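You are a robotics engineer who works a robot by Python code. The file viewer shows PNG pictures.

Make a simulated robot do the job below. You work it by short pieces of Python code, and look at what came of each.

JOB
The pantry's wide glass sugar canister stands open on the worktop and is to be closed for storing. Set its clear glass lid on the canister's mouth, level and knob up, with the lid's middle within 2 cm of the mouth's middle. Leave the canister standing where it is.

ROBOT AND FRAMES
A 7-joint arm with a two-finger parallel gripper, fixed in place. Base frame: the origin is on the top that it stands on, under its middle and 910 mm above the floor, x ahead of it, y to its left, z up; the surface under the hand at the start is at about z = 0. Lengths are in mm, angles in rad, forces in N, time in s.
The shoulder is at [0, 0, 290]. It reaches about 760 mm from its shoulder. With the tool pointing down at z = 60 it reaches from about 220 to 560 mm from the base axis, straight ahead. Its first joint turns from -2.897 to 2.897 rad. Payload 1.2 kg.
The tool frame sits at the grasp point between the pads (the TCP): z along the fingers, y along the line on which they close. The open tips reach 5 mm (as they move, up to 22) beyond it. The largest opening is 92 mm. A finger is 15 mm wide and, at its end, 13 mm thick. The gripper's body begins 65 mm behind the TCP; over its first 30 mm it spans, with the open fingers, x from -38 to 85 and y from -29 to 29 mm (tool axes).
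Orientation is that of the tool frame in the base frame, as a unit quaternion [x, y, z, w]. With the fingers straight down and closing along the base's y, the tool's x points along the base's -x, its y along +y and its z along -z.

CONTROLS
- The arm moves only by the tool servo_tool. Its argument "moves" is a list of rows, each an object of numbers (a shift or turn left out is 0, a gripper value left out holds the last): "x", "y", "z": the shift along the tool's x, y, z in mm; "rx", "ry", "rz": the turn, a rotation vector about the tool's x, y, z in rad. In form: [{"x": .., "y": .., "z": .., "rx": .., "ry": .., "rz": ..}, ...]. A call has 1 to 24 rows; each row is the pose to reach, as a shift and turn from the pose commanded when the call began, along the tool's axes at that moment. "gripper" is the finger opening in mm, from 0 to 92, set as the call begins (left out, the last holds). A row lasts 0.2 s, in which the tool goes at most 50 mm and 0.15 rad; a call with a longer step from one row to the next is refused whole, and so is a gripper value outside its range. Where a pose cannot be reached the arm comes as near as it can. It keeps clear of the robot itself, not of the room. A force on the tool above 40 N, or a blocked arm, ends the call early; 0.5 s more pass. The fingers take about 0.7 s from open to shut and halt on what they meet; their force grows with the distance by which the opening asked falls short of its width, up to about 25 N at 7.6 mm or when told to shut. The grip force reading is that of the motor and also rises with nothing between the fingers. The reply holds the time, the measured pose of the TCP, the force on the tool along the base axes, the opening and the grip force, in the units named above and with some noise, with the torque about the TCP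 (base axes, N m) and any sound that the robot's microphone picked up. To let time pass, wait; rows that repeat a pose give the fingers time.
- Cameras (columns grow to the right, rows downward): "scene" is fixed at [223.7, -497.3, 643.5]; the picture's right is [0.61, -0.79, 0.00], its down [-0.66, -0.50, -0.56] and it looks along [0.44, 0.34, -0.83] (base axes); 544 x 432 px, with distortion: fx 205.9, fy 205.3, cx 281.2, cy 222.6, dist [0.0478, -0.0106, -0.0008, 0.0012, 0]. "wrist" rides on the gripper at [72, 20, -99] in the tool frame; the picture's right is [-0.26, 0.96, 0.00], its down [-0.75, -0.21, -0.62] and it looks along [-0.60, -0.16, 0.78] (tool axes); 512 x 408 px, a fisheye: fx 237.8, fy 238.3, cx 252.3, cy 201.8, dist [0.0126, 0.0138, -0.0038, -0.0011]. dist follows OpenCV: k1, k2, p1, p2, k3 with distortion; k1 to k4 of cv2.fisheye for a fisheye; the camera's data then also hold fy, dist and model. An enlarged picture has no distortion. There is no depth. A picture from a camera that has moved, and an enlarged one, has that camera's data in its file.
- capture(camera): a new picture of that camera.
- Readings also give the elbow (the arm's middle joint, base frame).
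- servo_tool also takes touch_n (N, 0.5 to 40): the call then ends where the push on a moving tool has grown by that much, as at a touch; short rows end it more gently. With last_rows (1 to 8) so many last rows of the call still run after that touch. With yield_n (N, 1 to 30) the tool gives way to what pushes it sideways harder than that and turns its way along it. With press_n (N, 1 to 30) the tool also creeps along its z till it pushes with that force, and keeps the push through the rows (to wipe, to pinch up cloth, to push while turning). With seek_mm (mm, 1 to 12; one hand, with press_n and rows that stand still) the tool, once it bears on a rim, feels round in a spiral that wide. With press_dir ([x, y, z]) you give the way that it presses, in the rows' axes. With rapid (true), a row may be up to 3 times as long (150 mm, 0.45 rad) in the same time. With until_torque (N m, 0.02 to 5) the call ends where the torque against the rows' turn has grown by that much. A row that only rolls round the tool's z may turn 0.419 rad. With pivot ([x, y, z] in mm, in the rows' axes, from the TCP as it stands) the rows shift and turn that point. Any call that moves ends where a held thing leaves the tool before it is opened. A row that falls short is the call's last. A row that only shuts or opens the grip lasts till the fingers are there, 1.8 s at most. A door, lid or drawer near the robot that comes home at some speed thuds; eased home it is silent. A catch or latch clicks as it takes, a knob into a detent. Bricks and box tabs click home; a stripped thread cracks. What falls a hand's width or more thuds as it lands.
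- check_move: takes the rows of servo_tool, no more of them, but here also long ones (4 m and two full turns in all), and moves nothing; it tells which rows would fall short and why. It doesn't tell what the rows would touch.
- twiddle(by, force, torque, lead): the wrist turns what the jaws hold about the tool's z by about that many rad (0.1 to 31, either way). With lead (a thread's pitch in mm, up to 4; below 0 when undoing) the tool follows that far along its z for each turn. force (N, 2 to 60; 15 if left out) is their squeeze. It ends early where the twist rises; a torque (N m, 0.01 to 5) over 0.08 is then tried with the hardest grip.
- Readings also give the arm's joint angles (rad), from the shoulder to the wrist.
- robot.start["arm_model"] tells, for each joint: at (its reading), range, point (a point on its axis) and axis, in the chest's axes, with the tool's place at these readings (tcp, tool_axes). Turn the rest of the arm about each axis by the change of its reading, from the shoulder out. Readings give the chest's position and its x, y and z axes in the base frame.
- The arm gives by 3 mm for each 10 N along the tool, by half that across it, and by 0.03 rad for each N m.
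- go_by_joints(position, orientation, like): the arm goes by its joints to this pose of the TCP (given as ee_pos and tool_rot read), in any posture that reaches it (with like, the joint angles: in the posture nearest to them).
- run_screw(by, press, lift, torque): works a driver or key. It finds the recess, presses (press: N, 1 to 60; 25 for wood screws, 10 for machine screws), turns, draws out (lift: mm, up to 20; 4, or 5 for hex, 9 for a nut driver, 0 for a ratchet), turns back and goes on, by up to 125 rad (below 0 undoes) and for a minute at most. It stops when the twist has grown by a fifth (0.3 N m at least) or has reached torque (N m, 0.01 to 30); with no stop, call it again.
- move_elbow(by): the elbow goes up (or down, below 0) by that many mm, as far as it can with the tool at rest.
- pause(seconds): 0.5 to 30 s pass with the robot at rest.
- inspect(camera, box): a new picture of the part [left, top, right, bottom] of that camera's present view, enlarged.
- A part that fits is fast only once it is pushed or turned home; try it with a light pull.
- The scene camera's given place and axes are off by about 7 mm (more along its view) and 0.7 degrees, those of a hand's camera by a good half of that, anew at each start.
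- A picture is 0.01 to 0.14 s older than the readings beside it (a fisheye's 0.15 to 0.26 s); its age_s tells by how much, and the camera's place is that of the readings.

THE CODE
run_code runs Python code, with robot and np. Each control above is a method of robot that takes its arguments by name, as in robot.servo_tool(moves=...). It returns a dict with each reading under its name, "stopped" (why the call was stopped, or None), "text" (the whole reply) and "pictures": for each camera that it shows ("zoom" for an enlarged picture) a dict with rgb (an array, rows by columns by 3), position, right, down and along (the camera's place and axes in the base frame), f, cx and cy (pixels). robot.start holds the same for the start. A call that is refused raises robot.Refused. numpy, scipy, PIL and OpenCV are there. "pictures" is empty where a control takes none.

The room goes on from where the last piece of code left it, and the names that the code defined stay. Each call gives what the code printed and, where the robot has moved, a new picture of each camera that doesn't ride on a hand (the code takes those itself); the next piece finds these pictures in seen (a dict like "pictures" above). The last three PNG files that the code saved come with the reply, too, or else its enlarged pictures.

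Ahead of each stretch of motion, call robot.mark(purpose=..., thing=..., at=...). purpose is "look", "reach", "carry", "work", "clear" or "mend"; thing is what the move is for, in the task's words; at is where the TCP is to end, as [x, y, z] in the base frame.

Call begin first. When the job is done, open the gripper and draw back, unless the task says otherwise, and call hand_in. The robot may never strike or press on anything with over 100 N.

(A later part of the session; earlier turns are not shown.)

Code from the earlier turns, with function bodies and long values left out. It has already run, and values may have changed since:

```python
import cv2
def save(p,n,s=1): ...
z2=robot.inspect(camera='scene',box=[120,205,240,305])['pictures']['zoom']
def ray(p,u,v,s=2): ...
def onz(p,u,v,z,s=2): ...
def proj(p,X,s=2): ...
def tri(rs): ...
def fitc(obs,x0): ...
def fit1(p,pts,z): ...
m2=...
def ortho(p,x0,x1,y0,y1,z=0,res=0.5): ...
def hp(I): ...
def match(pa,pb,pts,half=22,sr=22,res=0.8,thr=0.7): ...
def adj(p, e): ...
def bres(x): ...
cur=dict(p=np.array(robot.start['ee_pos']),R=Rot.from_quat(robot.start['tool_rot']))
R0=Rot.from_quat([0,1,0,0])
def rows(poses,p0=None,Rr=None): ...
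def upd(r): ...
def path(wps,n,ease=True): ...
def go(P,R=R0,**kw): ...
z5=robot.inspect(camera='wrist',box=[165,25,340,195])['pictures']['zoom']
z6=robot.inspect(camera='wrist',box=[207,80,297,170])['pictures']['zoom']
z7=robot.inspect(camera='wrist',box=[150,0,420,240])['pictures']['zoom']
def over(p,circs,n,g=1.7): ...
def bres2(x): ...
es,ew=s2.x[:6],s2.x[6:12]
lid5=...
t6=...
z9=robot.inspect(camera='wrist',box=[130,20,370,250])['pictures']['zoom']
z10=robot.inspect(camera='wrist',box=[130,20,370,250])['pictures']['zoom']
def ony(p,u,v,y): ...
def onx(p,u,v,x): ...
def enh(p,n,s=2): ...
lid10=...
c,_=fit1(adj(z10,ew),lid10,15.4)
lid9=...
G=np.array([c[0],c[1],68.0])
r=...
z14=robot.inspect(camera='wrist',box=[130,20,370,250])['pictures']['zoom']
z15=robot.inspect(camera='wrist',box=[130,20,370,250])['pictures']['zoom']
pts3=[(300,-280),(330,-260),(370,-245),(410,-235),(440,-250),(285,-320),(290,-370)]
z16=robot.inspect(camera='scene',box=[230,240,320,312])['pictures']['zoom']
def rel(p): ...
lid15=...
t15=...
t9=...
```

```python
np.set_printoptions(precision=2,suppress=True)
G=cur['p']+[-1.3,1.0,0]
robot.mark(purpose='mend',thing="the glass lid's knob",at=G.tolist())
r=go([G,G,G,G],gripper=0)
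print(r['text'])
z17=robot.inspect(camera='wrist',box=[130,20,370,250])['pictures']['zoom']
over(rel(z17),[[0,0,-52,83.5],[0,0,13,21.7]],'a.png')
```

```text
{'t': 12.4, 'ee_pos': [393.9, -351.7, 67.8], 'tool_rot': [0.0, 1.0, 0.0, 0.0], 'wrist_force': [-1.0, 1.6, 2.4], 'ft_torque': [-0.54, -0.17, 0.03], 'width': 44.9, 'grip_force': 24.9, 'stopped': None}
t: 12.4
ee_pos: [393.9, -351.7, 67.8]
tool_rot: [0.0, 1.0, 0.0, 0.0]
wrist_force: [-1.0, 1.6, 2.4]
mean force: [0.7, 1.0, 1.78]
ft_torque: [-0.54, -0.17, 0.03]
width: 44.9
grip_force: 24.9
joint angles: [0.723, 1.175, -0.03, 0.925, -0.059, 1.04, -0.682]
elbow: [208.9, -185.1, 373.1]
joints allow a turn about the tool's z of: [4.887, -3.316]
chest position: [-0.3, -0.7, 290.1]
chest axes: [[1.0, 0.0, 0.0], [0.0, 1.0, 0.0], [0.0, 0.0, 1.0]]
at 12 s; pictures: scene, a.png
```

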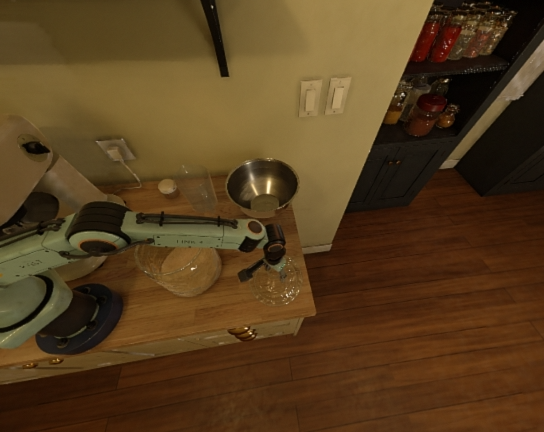

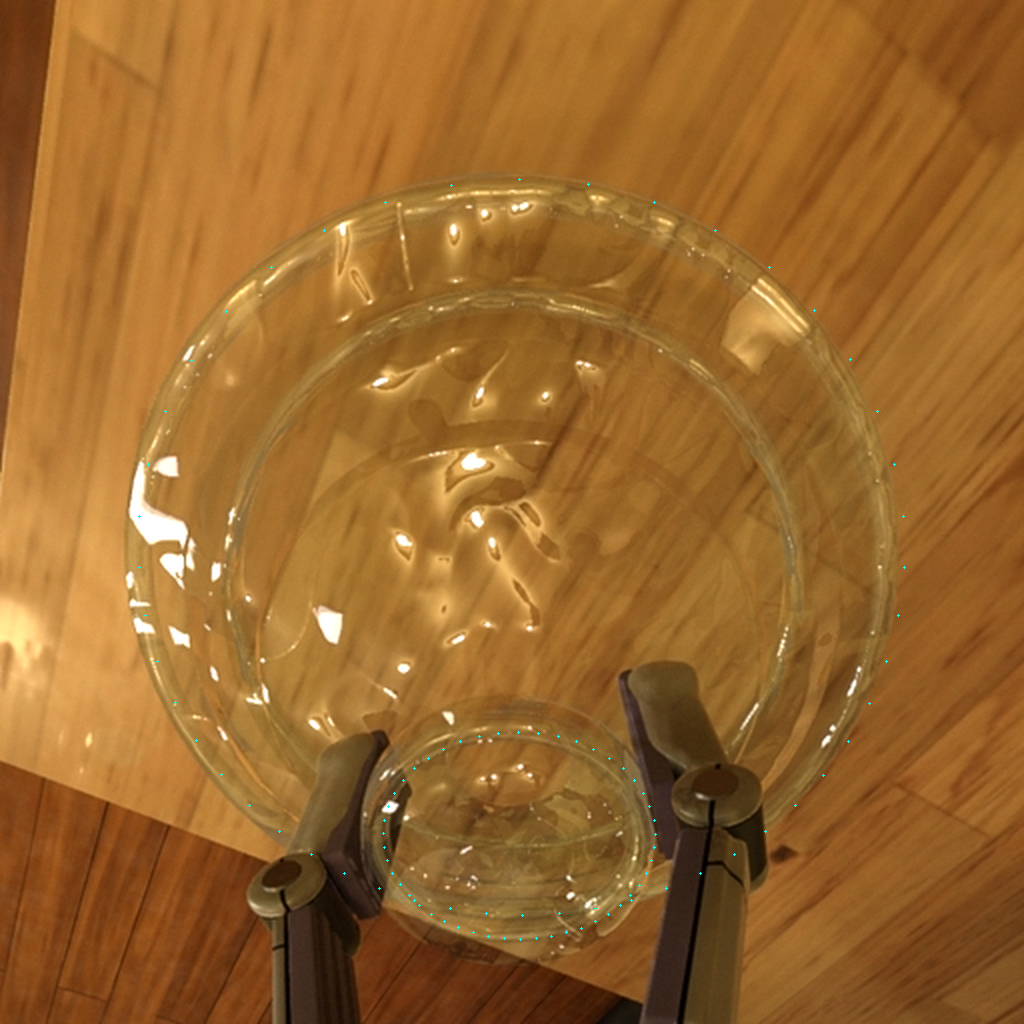

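```python
robot.mark(purpose='mend',thing="the glass lid",at=(G+[0,0,6]).tolist())
r=go([G+[0,0,h] for h in (1.2,2.4,3.6,4.8,6,6,6,6)])
print(r['text'])
z18=robot.inspect(camera='wrist',box=[130,20,370,250])['pictures']['zoom']
over(rel(z18),[[0,0,-52,83.5],[0,0,13,21.7]],'a.png')
z19=robot.inspect(camera='scene',box=[230,240,320,312])['pictures']['zoom']
over(adj(z19,es),[[392.3,-351.2,15.4,83.3]],'b.png')
```

```text
{'t': 14.1, 'ee_pos': [391.9, -350.4, 71.5], 'tool_rot': [0.0, 1.0, 0.002, 0.001], 'wrist_force': [0.9, 0.1, -5.4], 'ft_torque': [-0.03, -0.03, -0.04], 'width': 44.9, 'grip_force': 25.0, 'stopped': None}
t: 14.1
ee_pos: [391.9, -350.4, 71.5]
tool_rot: [0.0, 1.0, 0.002, 0.001]
wrist_force: [0.9, 0.1, -5.4]
mean force: [-0.33, -0.15, -5.17]
ft_torque: [-0.03, -0.03, -0.04]
width: 44.9
grip_force: 25.0
joint angles: [0.723, 1.166, -0.03, 0.929, -0.061, 1.047, -0.682]
elbow: [210.7, -184.5, 378.0]
joints allow a turn about the tool's z of: [4.887, -3.316]
chest position: [-0.3, -0.7, 290.1]
chest axes: [[1.0, 0.0, -0.0001], [0.0, 1.0, 0.0001], [0.0001, -0.0001, 1.0]]
at 14 s; pictures: scene, a.png, b.png
```

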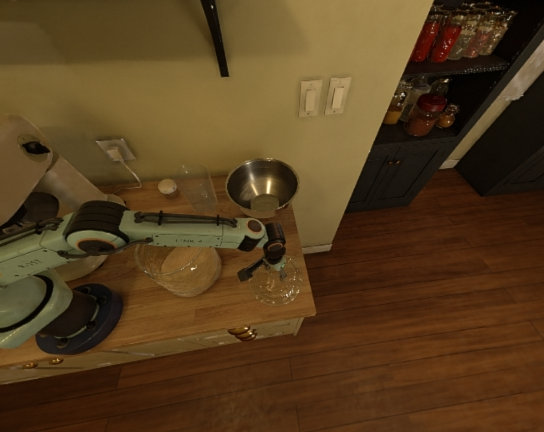

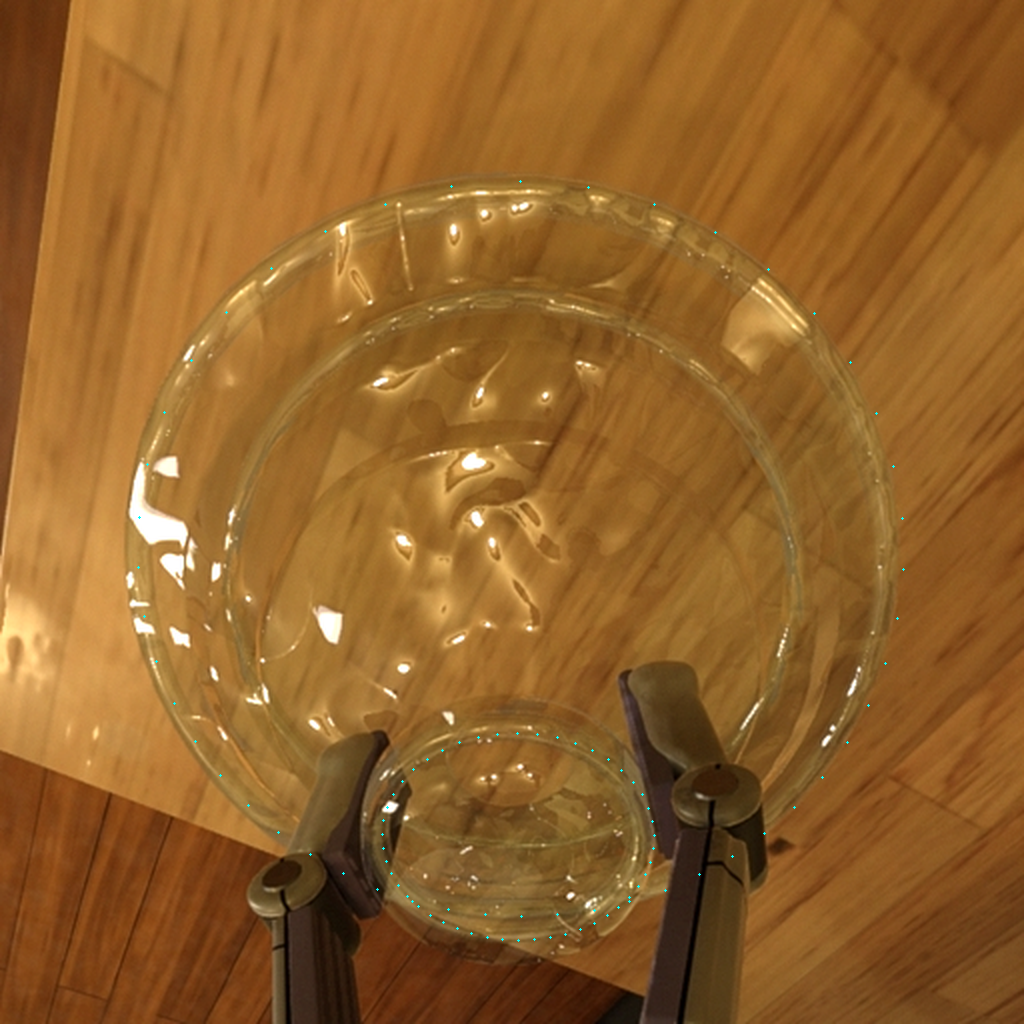

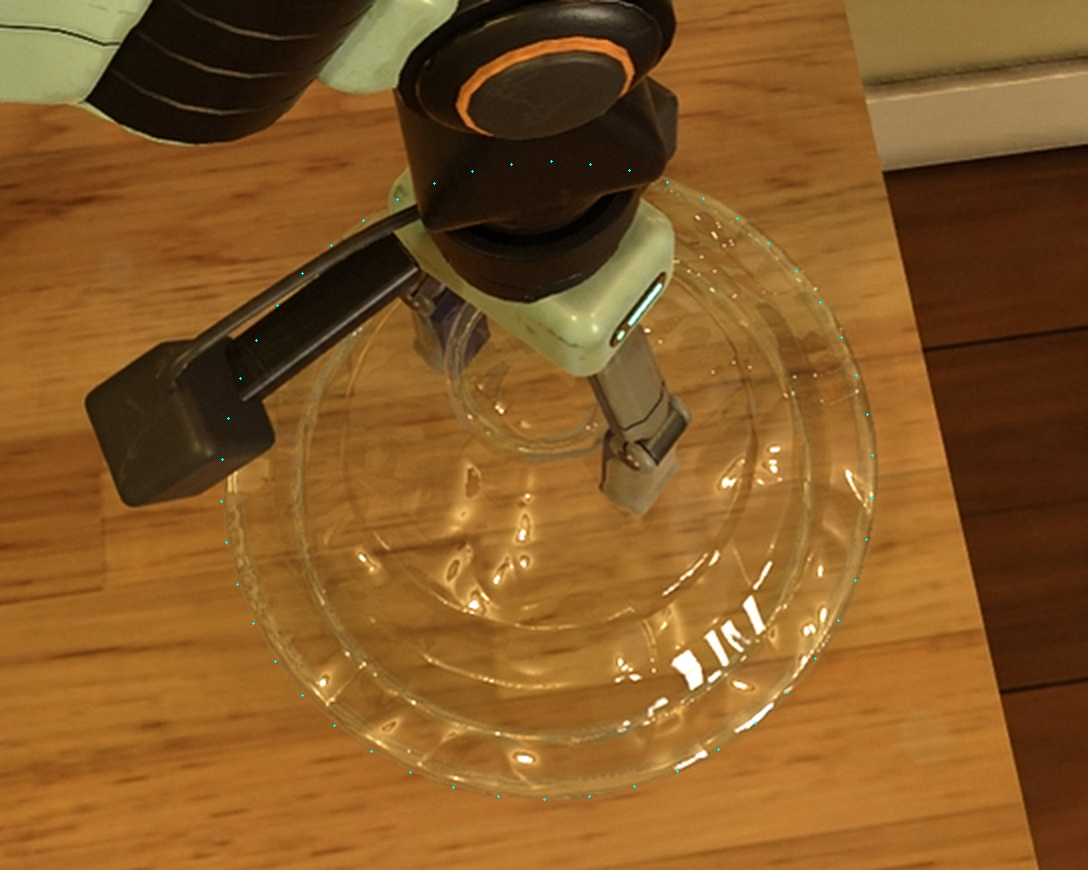

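```python
def slip(pa,pb):
    out=[]
    for (u,v,h) in ((510,190,50),(510,720,45),(140,560,40),(880,560,40),(515,900,50)):
        u//=2;v//=2;h//=2
        a=hp(pa['rgb'])[v-h:v+h,u-h:u+h]; b=hp(pb['rgb'])[v-h-12:v+h+12,u-h-12:u+h+12]
        m=cv2.matchTemplate(b,a,cv2.TM_CCOEFF_NORMED);_,mx,_,(i,j)=cv2.minMaxLoc(m)
        out.append((i-12,j-12,round(mx,2)))
    return out
print(slip(z17,z18))
robot.mark(purpose='carry',thing="the glass lid",at=[261,-123,232])
r=go(path([[G[0],G[1],108]],7))
z20=robot.inspect(camera='wrist',box=[130,20,370,250])['pictures']['zoom']
print(slip(z18,z20))
over(rel(z20),[[0,0,-52,83.5],[0,0,13,21.7]],'a.png')
```

```text
[(0, 0, 0.98), (0, 0, 0.95), (0, 0, 1.0), (0, 0, 0.88), (0, 0, 0.84)]
{'t': 15.9, 'ee_pos': [392.6, -351.8, 107.3], 'tool_rot': [0.0, 1.0, 0.002, 0.001], 'wrist_force': [-0.2, 0.1, -5.8], 'ft_torque': [-0.06, 0.03, -0.01], 'width': 44.9, 'grip_force': 25.2, 'stopped': None}
[(0, 0, 0.97), (0, 0, 0.82), (0, 0, 1.0), (0, 0, 0.83), (0, 0, 0.72)]
at 16 s; pictures: scene, a.png
```

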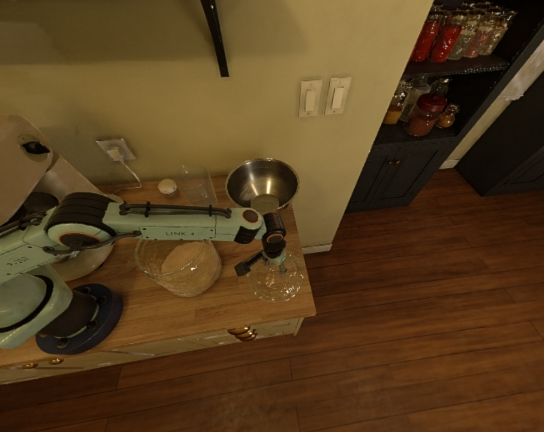

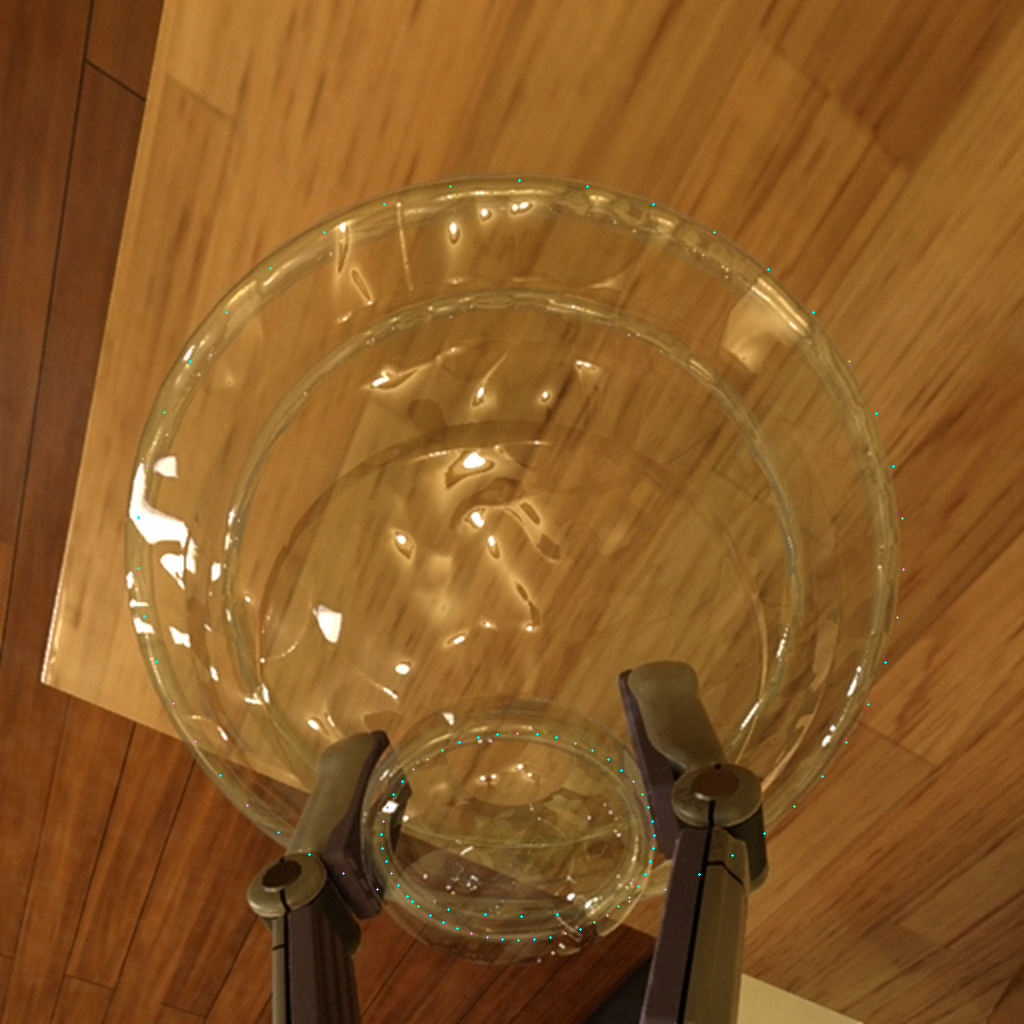

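```python
Mo=np.array([260.4,-124.4])
P=path([[389,-344,185],[362,-299,262],[315,-217,285],[261.5,-123,273]],24)
for p in P: print(p,round(np.linalg.norm(p[:2]-Mo)),round(p[2]-68-180))
chk=robot.check_move(moves=rows([(p,R0) for p in P]))['text']; print(chk)
ok=all((np.linalg.norm(p[:2]-Mo)>195) or (p[2]-68-180>18) for p in P)
if ok and 'every row' in chk:
    r=go(P)
    z21=robot.inspect(camera='wrist',box=[130,20,370,250])['pictures']['zoom']
    print(slip(z18,z21))
    over(adj(z21,ew),[[260.4,-124.4,176.1,82.4]],'a.png')
    z22=robot.inspect(camera='scene',box=[110,190,240,305])['pictures']['zoom']
    over(adj(z22,es),[[260.4,-124.4,176.1,82.4]],'b.png')
```

```text
[ 392.87 -351.06  109.67] 263 -138
[ 393.12 -351.41  114.63] 263 -133
[ 393.39 -351.74  122.75] 263 -125
[ 393.46 -351.73  133.82] 263 -114
[ 393.06 -350.93  147.53] 263 -100
[ 391.87 -348.84  163.54] 260 -84
[ 389.58 -344.97  181.45] 256 -67
[ 385.88 -338.82  200.82] 248 -47
[ 380.52 -330.    221.21] 238 -27
[ 373.4  -318.26  241.37] 224 -7
[ 364.7  -303.6   258.08] 207 10
[ 354.49 -286.08  270.53] 187 23
[ 342.91 -265.94  278.38] 164 30
[ 330.58 -244.34  282.39] 139 34
[ 318.75 -223.58  284.61] 115 37
[ 307.65 -204.1   285.31] 93 37
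[ 297.45 -186.19  284.75] 72 37
[ 288.31 -170.13  283.22] 54 35
[ 280.35 -156.14  281.1 ] 37 33
[ 273.68 -144.42  278.73] 24 31
[ 268.41 -135.15  276.48] 13 28
[ 264.59 -128.43  274.63] 6 27
[ 262.27 -124.36  273.42] 2 25
[ 261.5 -123.   273. ] 2 25
every row is in reach
{'t': 21.1, 'ee_pos': [261.0, -122.9, 271.5], 'tool_rot': [0.0, 1.0, 0.002, 0.001], 'wrist_force': [1.1, -0.4, -5.6], 'ft_torque': [0.03, 0.0, 0.0], 'width': 44.9, 'grip_force': 24.7, 'stopped': None}
[(0, 0, 0.71), (-2, 0, 0.69), (1, 2, 0.79), (0, 0, 0.72), (-5, 1, 0.49)]
at 21 s; pictures: scene, a.png, b.png
```

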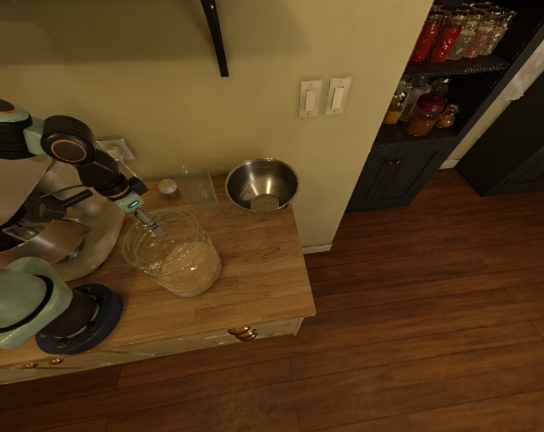

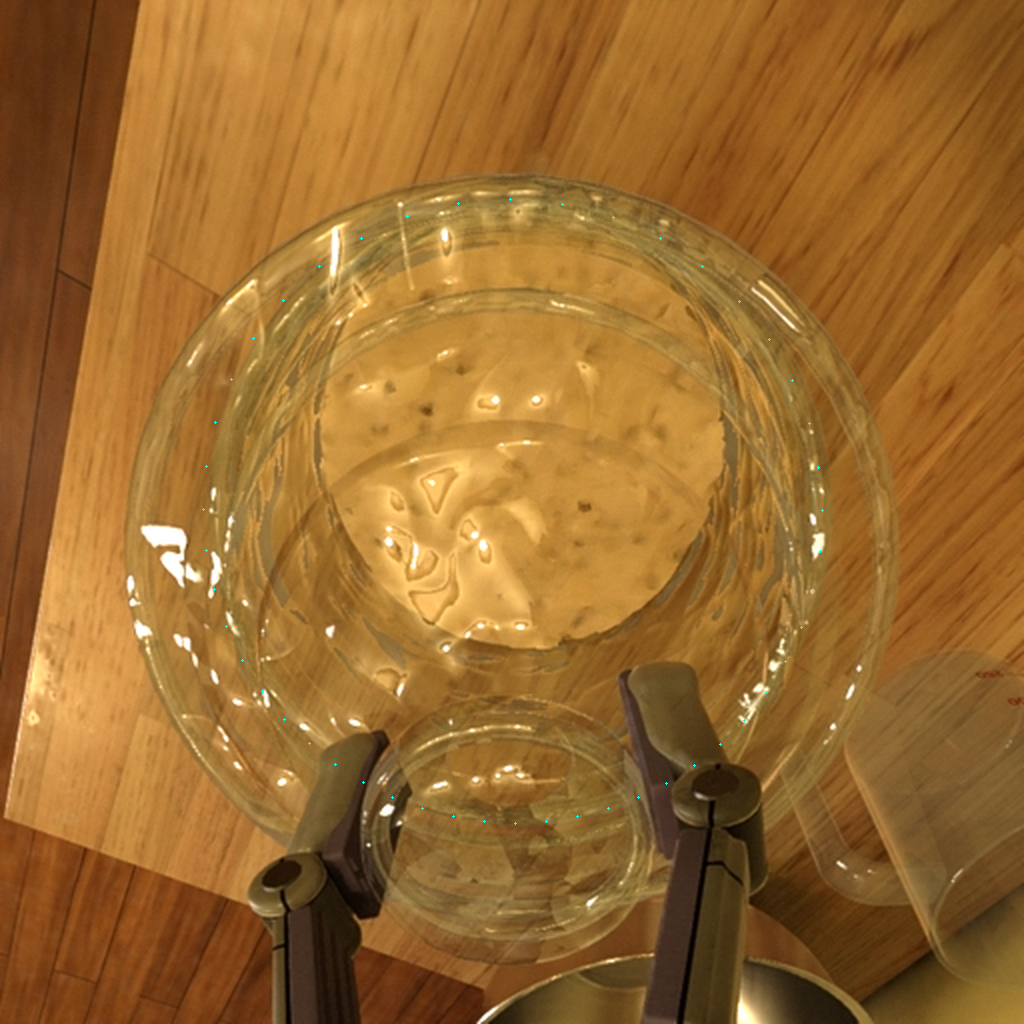

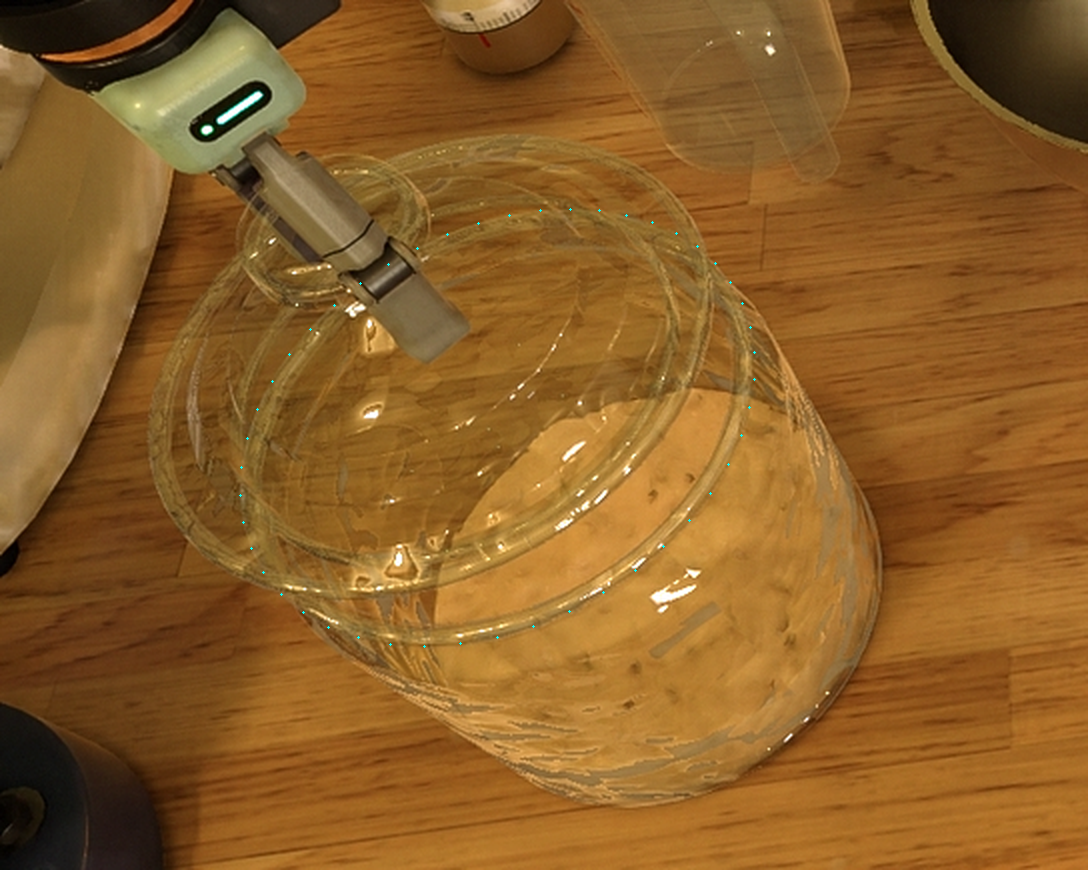

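```python
lid20=[(510,173),(385,195),(262,262),(170,375),(124,540),(145,675),(210,785),(820,770),(868,685),(899,550),(866,400),(765,262),(645,197)]
print('lid in tool',fit1(rel(z20),lid20,-51))
m21=[(510,193),(400,215),(300,283),(240,370),(210,490),(213,590),(262,695),(750,725),(795,660),(829,540),(820,430),(770,325),(680,240)]
for z in (-93,-95,-97): print('mouth in tool',z,fit1(rel(z21),m21,z))
l22=[(520,134),(400,152),(200,305),(149,430),(175,525),(250,583),(360,599),(480,577),(600,513),(680,420),(714,310),(690,220),(620,157)]
for z in (216,220,224): print('lid scene',z,fit1(adj(z22,es),l22,z))
print('mouth scene',fit1(adj(z2,es),m2,176.1))
```

```text
lid in tool (array([-0.69, -2.16, 84.02]), 0.61)
mouth in tool -93 (array([-0.41, -0.52, 82.56]), 0.47)
mouth in tool -95 (array([ 0.35, -0.74, 83.41]), 0.48)
mouth in tool -97 (array([ 1.11, -0.96, 84.25]), 0.48)
lid scene 216 (array([ 259.26, -122.51,   84.51]), 1.08)
lid scene 220 (array([ 258.97, -126.06,   83.71]), 1.07)
lid scene 224 (array([ 258.67, -129.61,   82.91]), 1.06)
mouth scene (array([ 260.12, -124.99,   82.17]), 0.42)
at 21 s; pictures: none, as the robot has not moved
```

```python
xy=cur['p'][:2]+[0.7,1.4]
robot.mark(purpose='carry',thing="the glass lid",at=[float(xy[0]),float(xy[1]),234])
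zs_=[270,265,260,255,250,246,243,241,239,237,235,233,231,229,227,225]
r=go([[xy[0],xy[1],z] for z in zs_],touch_n=3.5)
print(r['text'])
z23=robot.inspect(camera='wrist',box=[130,20,370,250])['pictures']['zoom']
over(adj(z23,ew),[[260.4,-124.4,176.1,82.4]],'a.png')
z24=robot.inspect(camera='scene',box=[110,190,240,305])['pictures']['zoom']
over(adj(z24,es),[[260.4,-124.4,176.1,82.4]],'b.png')
```

```text
{'t': 24.2, 'ee_pos': [261.4, -121.8, 234.1], 'tool_rot': [0.0, 1.0, 0.002, 0.001], 'wrist_force': [0.0, -1.0, -5.8], 'ft_torque': [-0.02, -0.01, 0.01], 'width': 44.9, 'grip_force': 24.4, 'stopped': "stopped in row 13: the force on the tool changed by as much as was asked; the commanded pose now lies on the row's line, as far along as the tool got"}
t: 24.2
ee_pos: [261.4, -121.8, 234.1]
tool_rot: [0.0, 1.0, 0.002, 0.001]
wrist_force: [0.0, -1.0, -5.8]
ft_torque: [-0.02, -0.01, 0.01]
width: 44.9
grip_force: 24.4
joint angles: [0.485, 0.103, 0.049, 2.14, 0.003, 0.899, -0.438]
elbow: [52.0, -26.7, 575.0]
joints allow a turn about the tool's z of: [3.316, -2.443]
chest position: [-0.3, -0.7, 290.1]
chest axes: [[1.0, 0.0, 0.0], [0.0, 1.0, 0.0], [0.0, 0.0, 1.0]]
stopped in row 13: the force on the tool changed by as much as was asked; the commanded pose now lies on the row's line, as far along as the tool got
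at 24 s; pictures: scene, a.png, b.png
```

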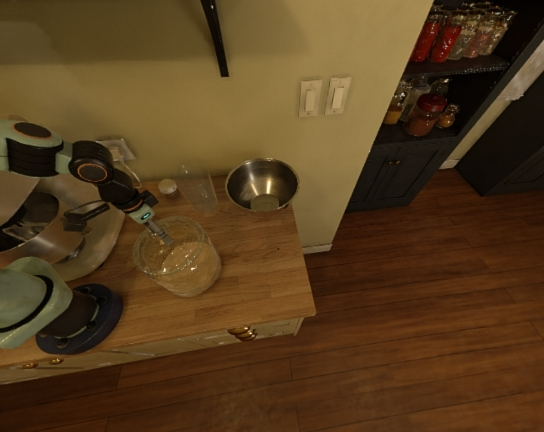

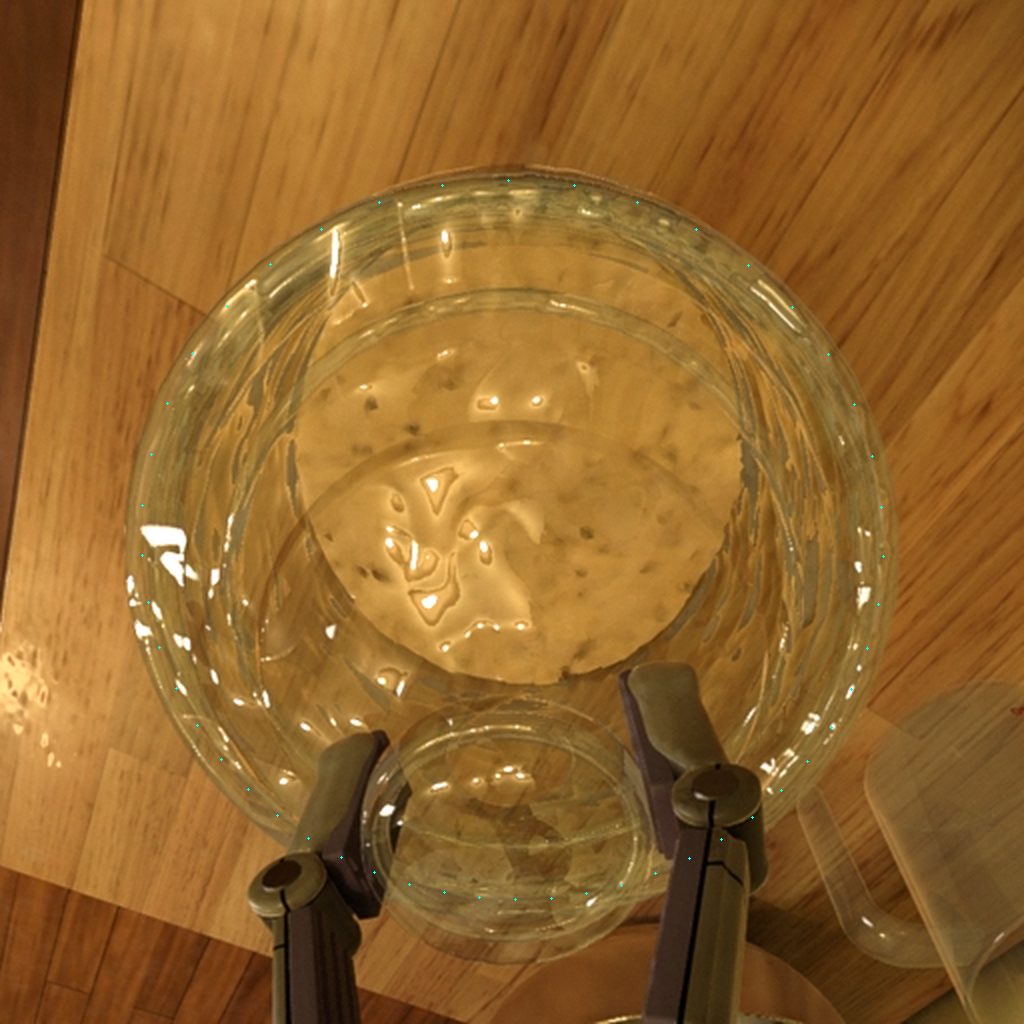

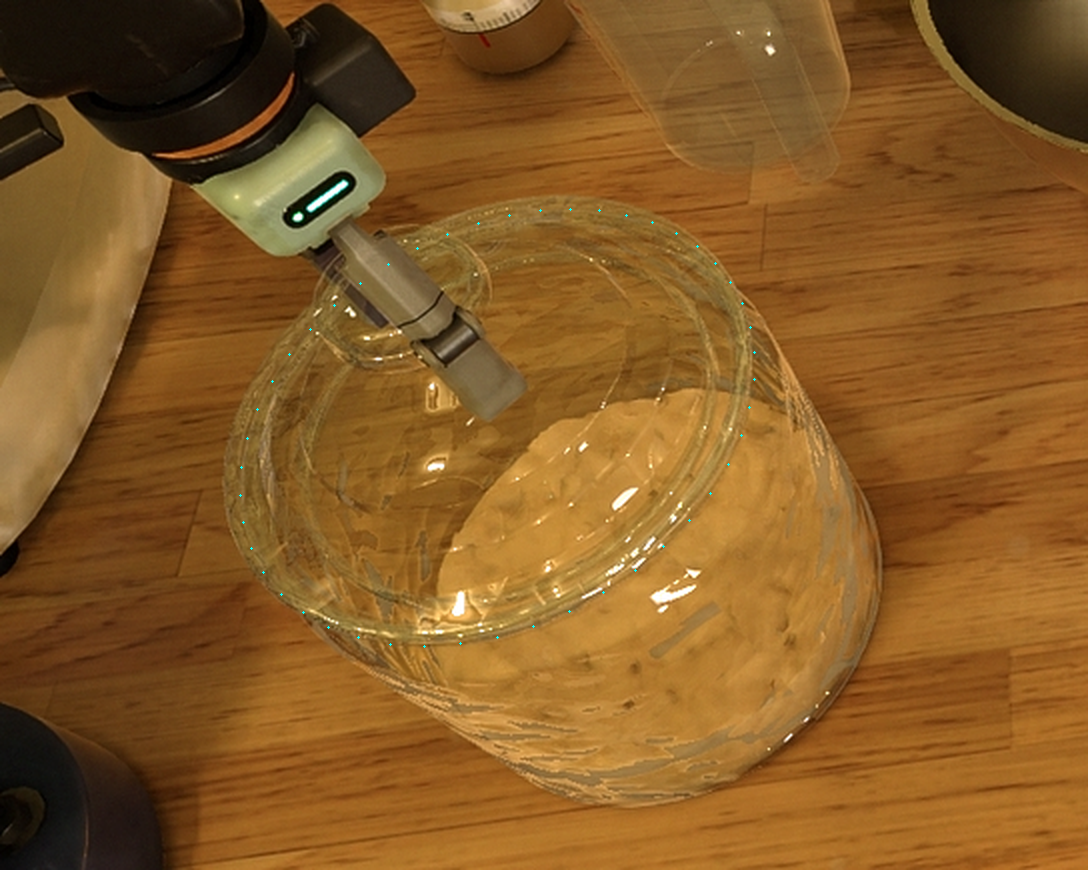

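```python
p=cur['p'].copy()
robot.mark(purpose='carry',thing="the glass lid",at=(p-[0,0,2.5]).tolist())
r=go([p-[0,0,1.3],p-[0,0,2.5]],R=cur['R'])
print(r['text'])
```

```text
{'t': 24.8, 'ee_pos': [263.4, -121.3, 235.0], 'tool_rot': [0.0, 1.0, 0.001, 0.001], 'wrist_force': [-0.9, 0.2, 1.8], 'ft_torque': [0.0, -0.01, -0.05], 'width': 44.9, 'grip_force': 24.5, 'stopped': None}
t: 24.8
ee_pos: [263.4, -121.3, 235.0]
tool_rot: [0.0, 1.0, 0.001, 0.001]
wrist_force: [-0.9, 0.2, 1.8]
ft_torque: [0.0, -0.01, -0.05]
width: 44.9
grip_force: 24.5
joint angles: [0.483, 0.101, 0.051, 2.142, 0.003, 0.897, -0.435]
elbow: [52.0, -26.7, 575.0]
joints allow a turn about the tool's z of: [3.316, -2.443]
chest position: [-0.3, -0.7, 290.1]
chest axes: [[1.0, 0.0, 0.0], [0.0, 1.0, 0.0], [0.0, 0.0, 1.0]]
at 25 s; pictures: scene
```

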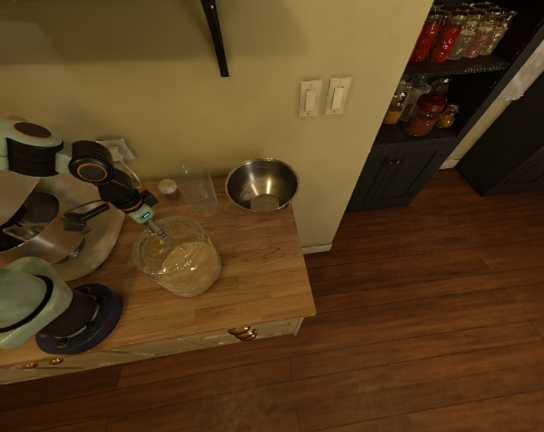

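```python
p=cur['p'].copy()
E=np.array([252,-140,335.])
robot.mark(purpose='clear',thing="the glass lid",at=E.tolist())
r=go([p],R=cur['R'],gripper=80)
if r['width']>70:
    r=go(path([p+[-1,-2,50],E],7),R=cur['R'])
z25=robot.inspect(camera='wrist',box=[150,15,350,205])['pictures']['zoom']
over(adj(z25,ew),[[261,-123.5,183,83.3],[261,-123.5,248,21.6]],'a.png')
z26=robot.inspect(camera='scene',box=[110,190,240,305])['pictures']['zoom']
over(adj(z26,es),[[260.4,-124.4,183,83.3],[260.4,-124.4,248,21.6]],'b.png')
```

```text
{'t': 25.9, 'ee_pos': [263.5, -121.2, 235.1], 'tool_rot': [0.0, 1.0, 0.001, 0.001], 'wrist_force': [0.3, -0.7, 0.2], 'ft_torque': [-0.01, 0.03, 0.01], 'width': 80.1, 'grip_force': 0.0, 'stopped': None}
{'t': 27.7, 'ee_pos': [254.6, -138.8, 333.8], 'tool_rot': [0.0, 1.0, 0.002, 0.001], 'wrist_force': [0.3, -0.5, -0.3], 'ft_torque': [-0.01, 0.0, 0.04], 'width': 80.1, 'grip_force': 0.0, 'stopped': None}
at 28 s; pictures: scene, a.png, b.png
```

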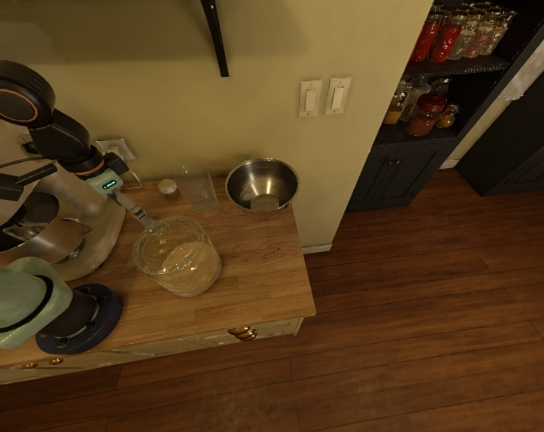

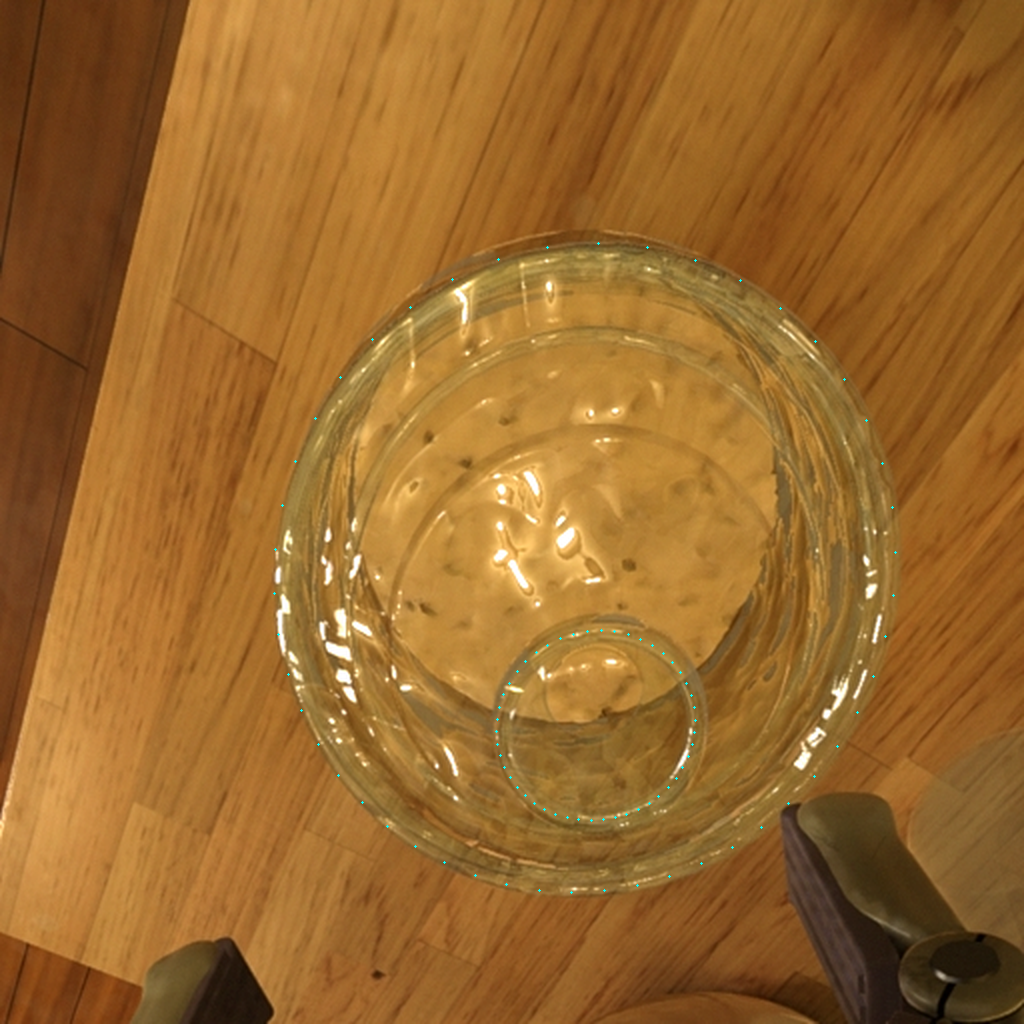

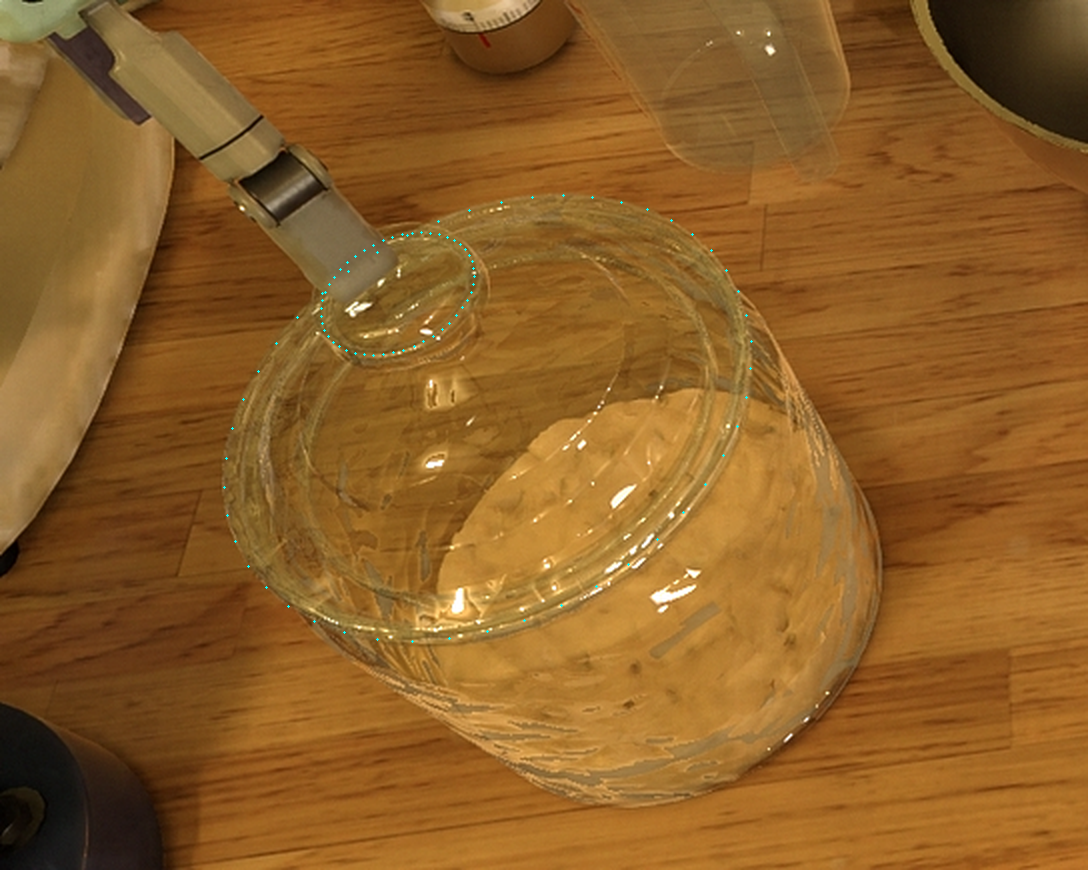

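Request:
hand_in()

```text
Handed in.
```

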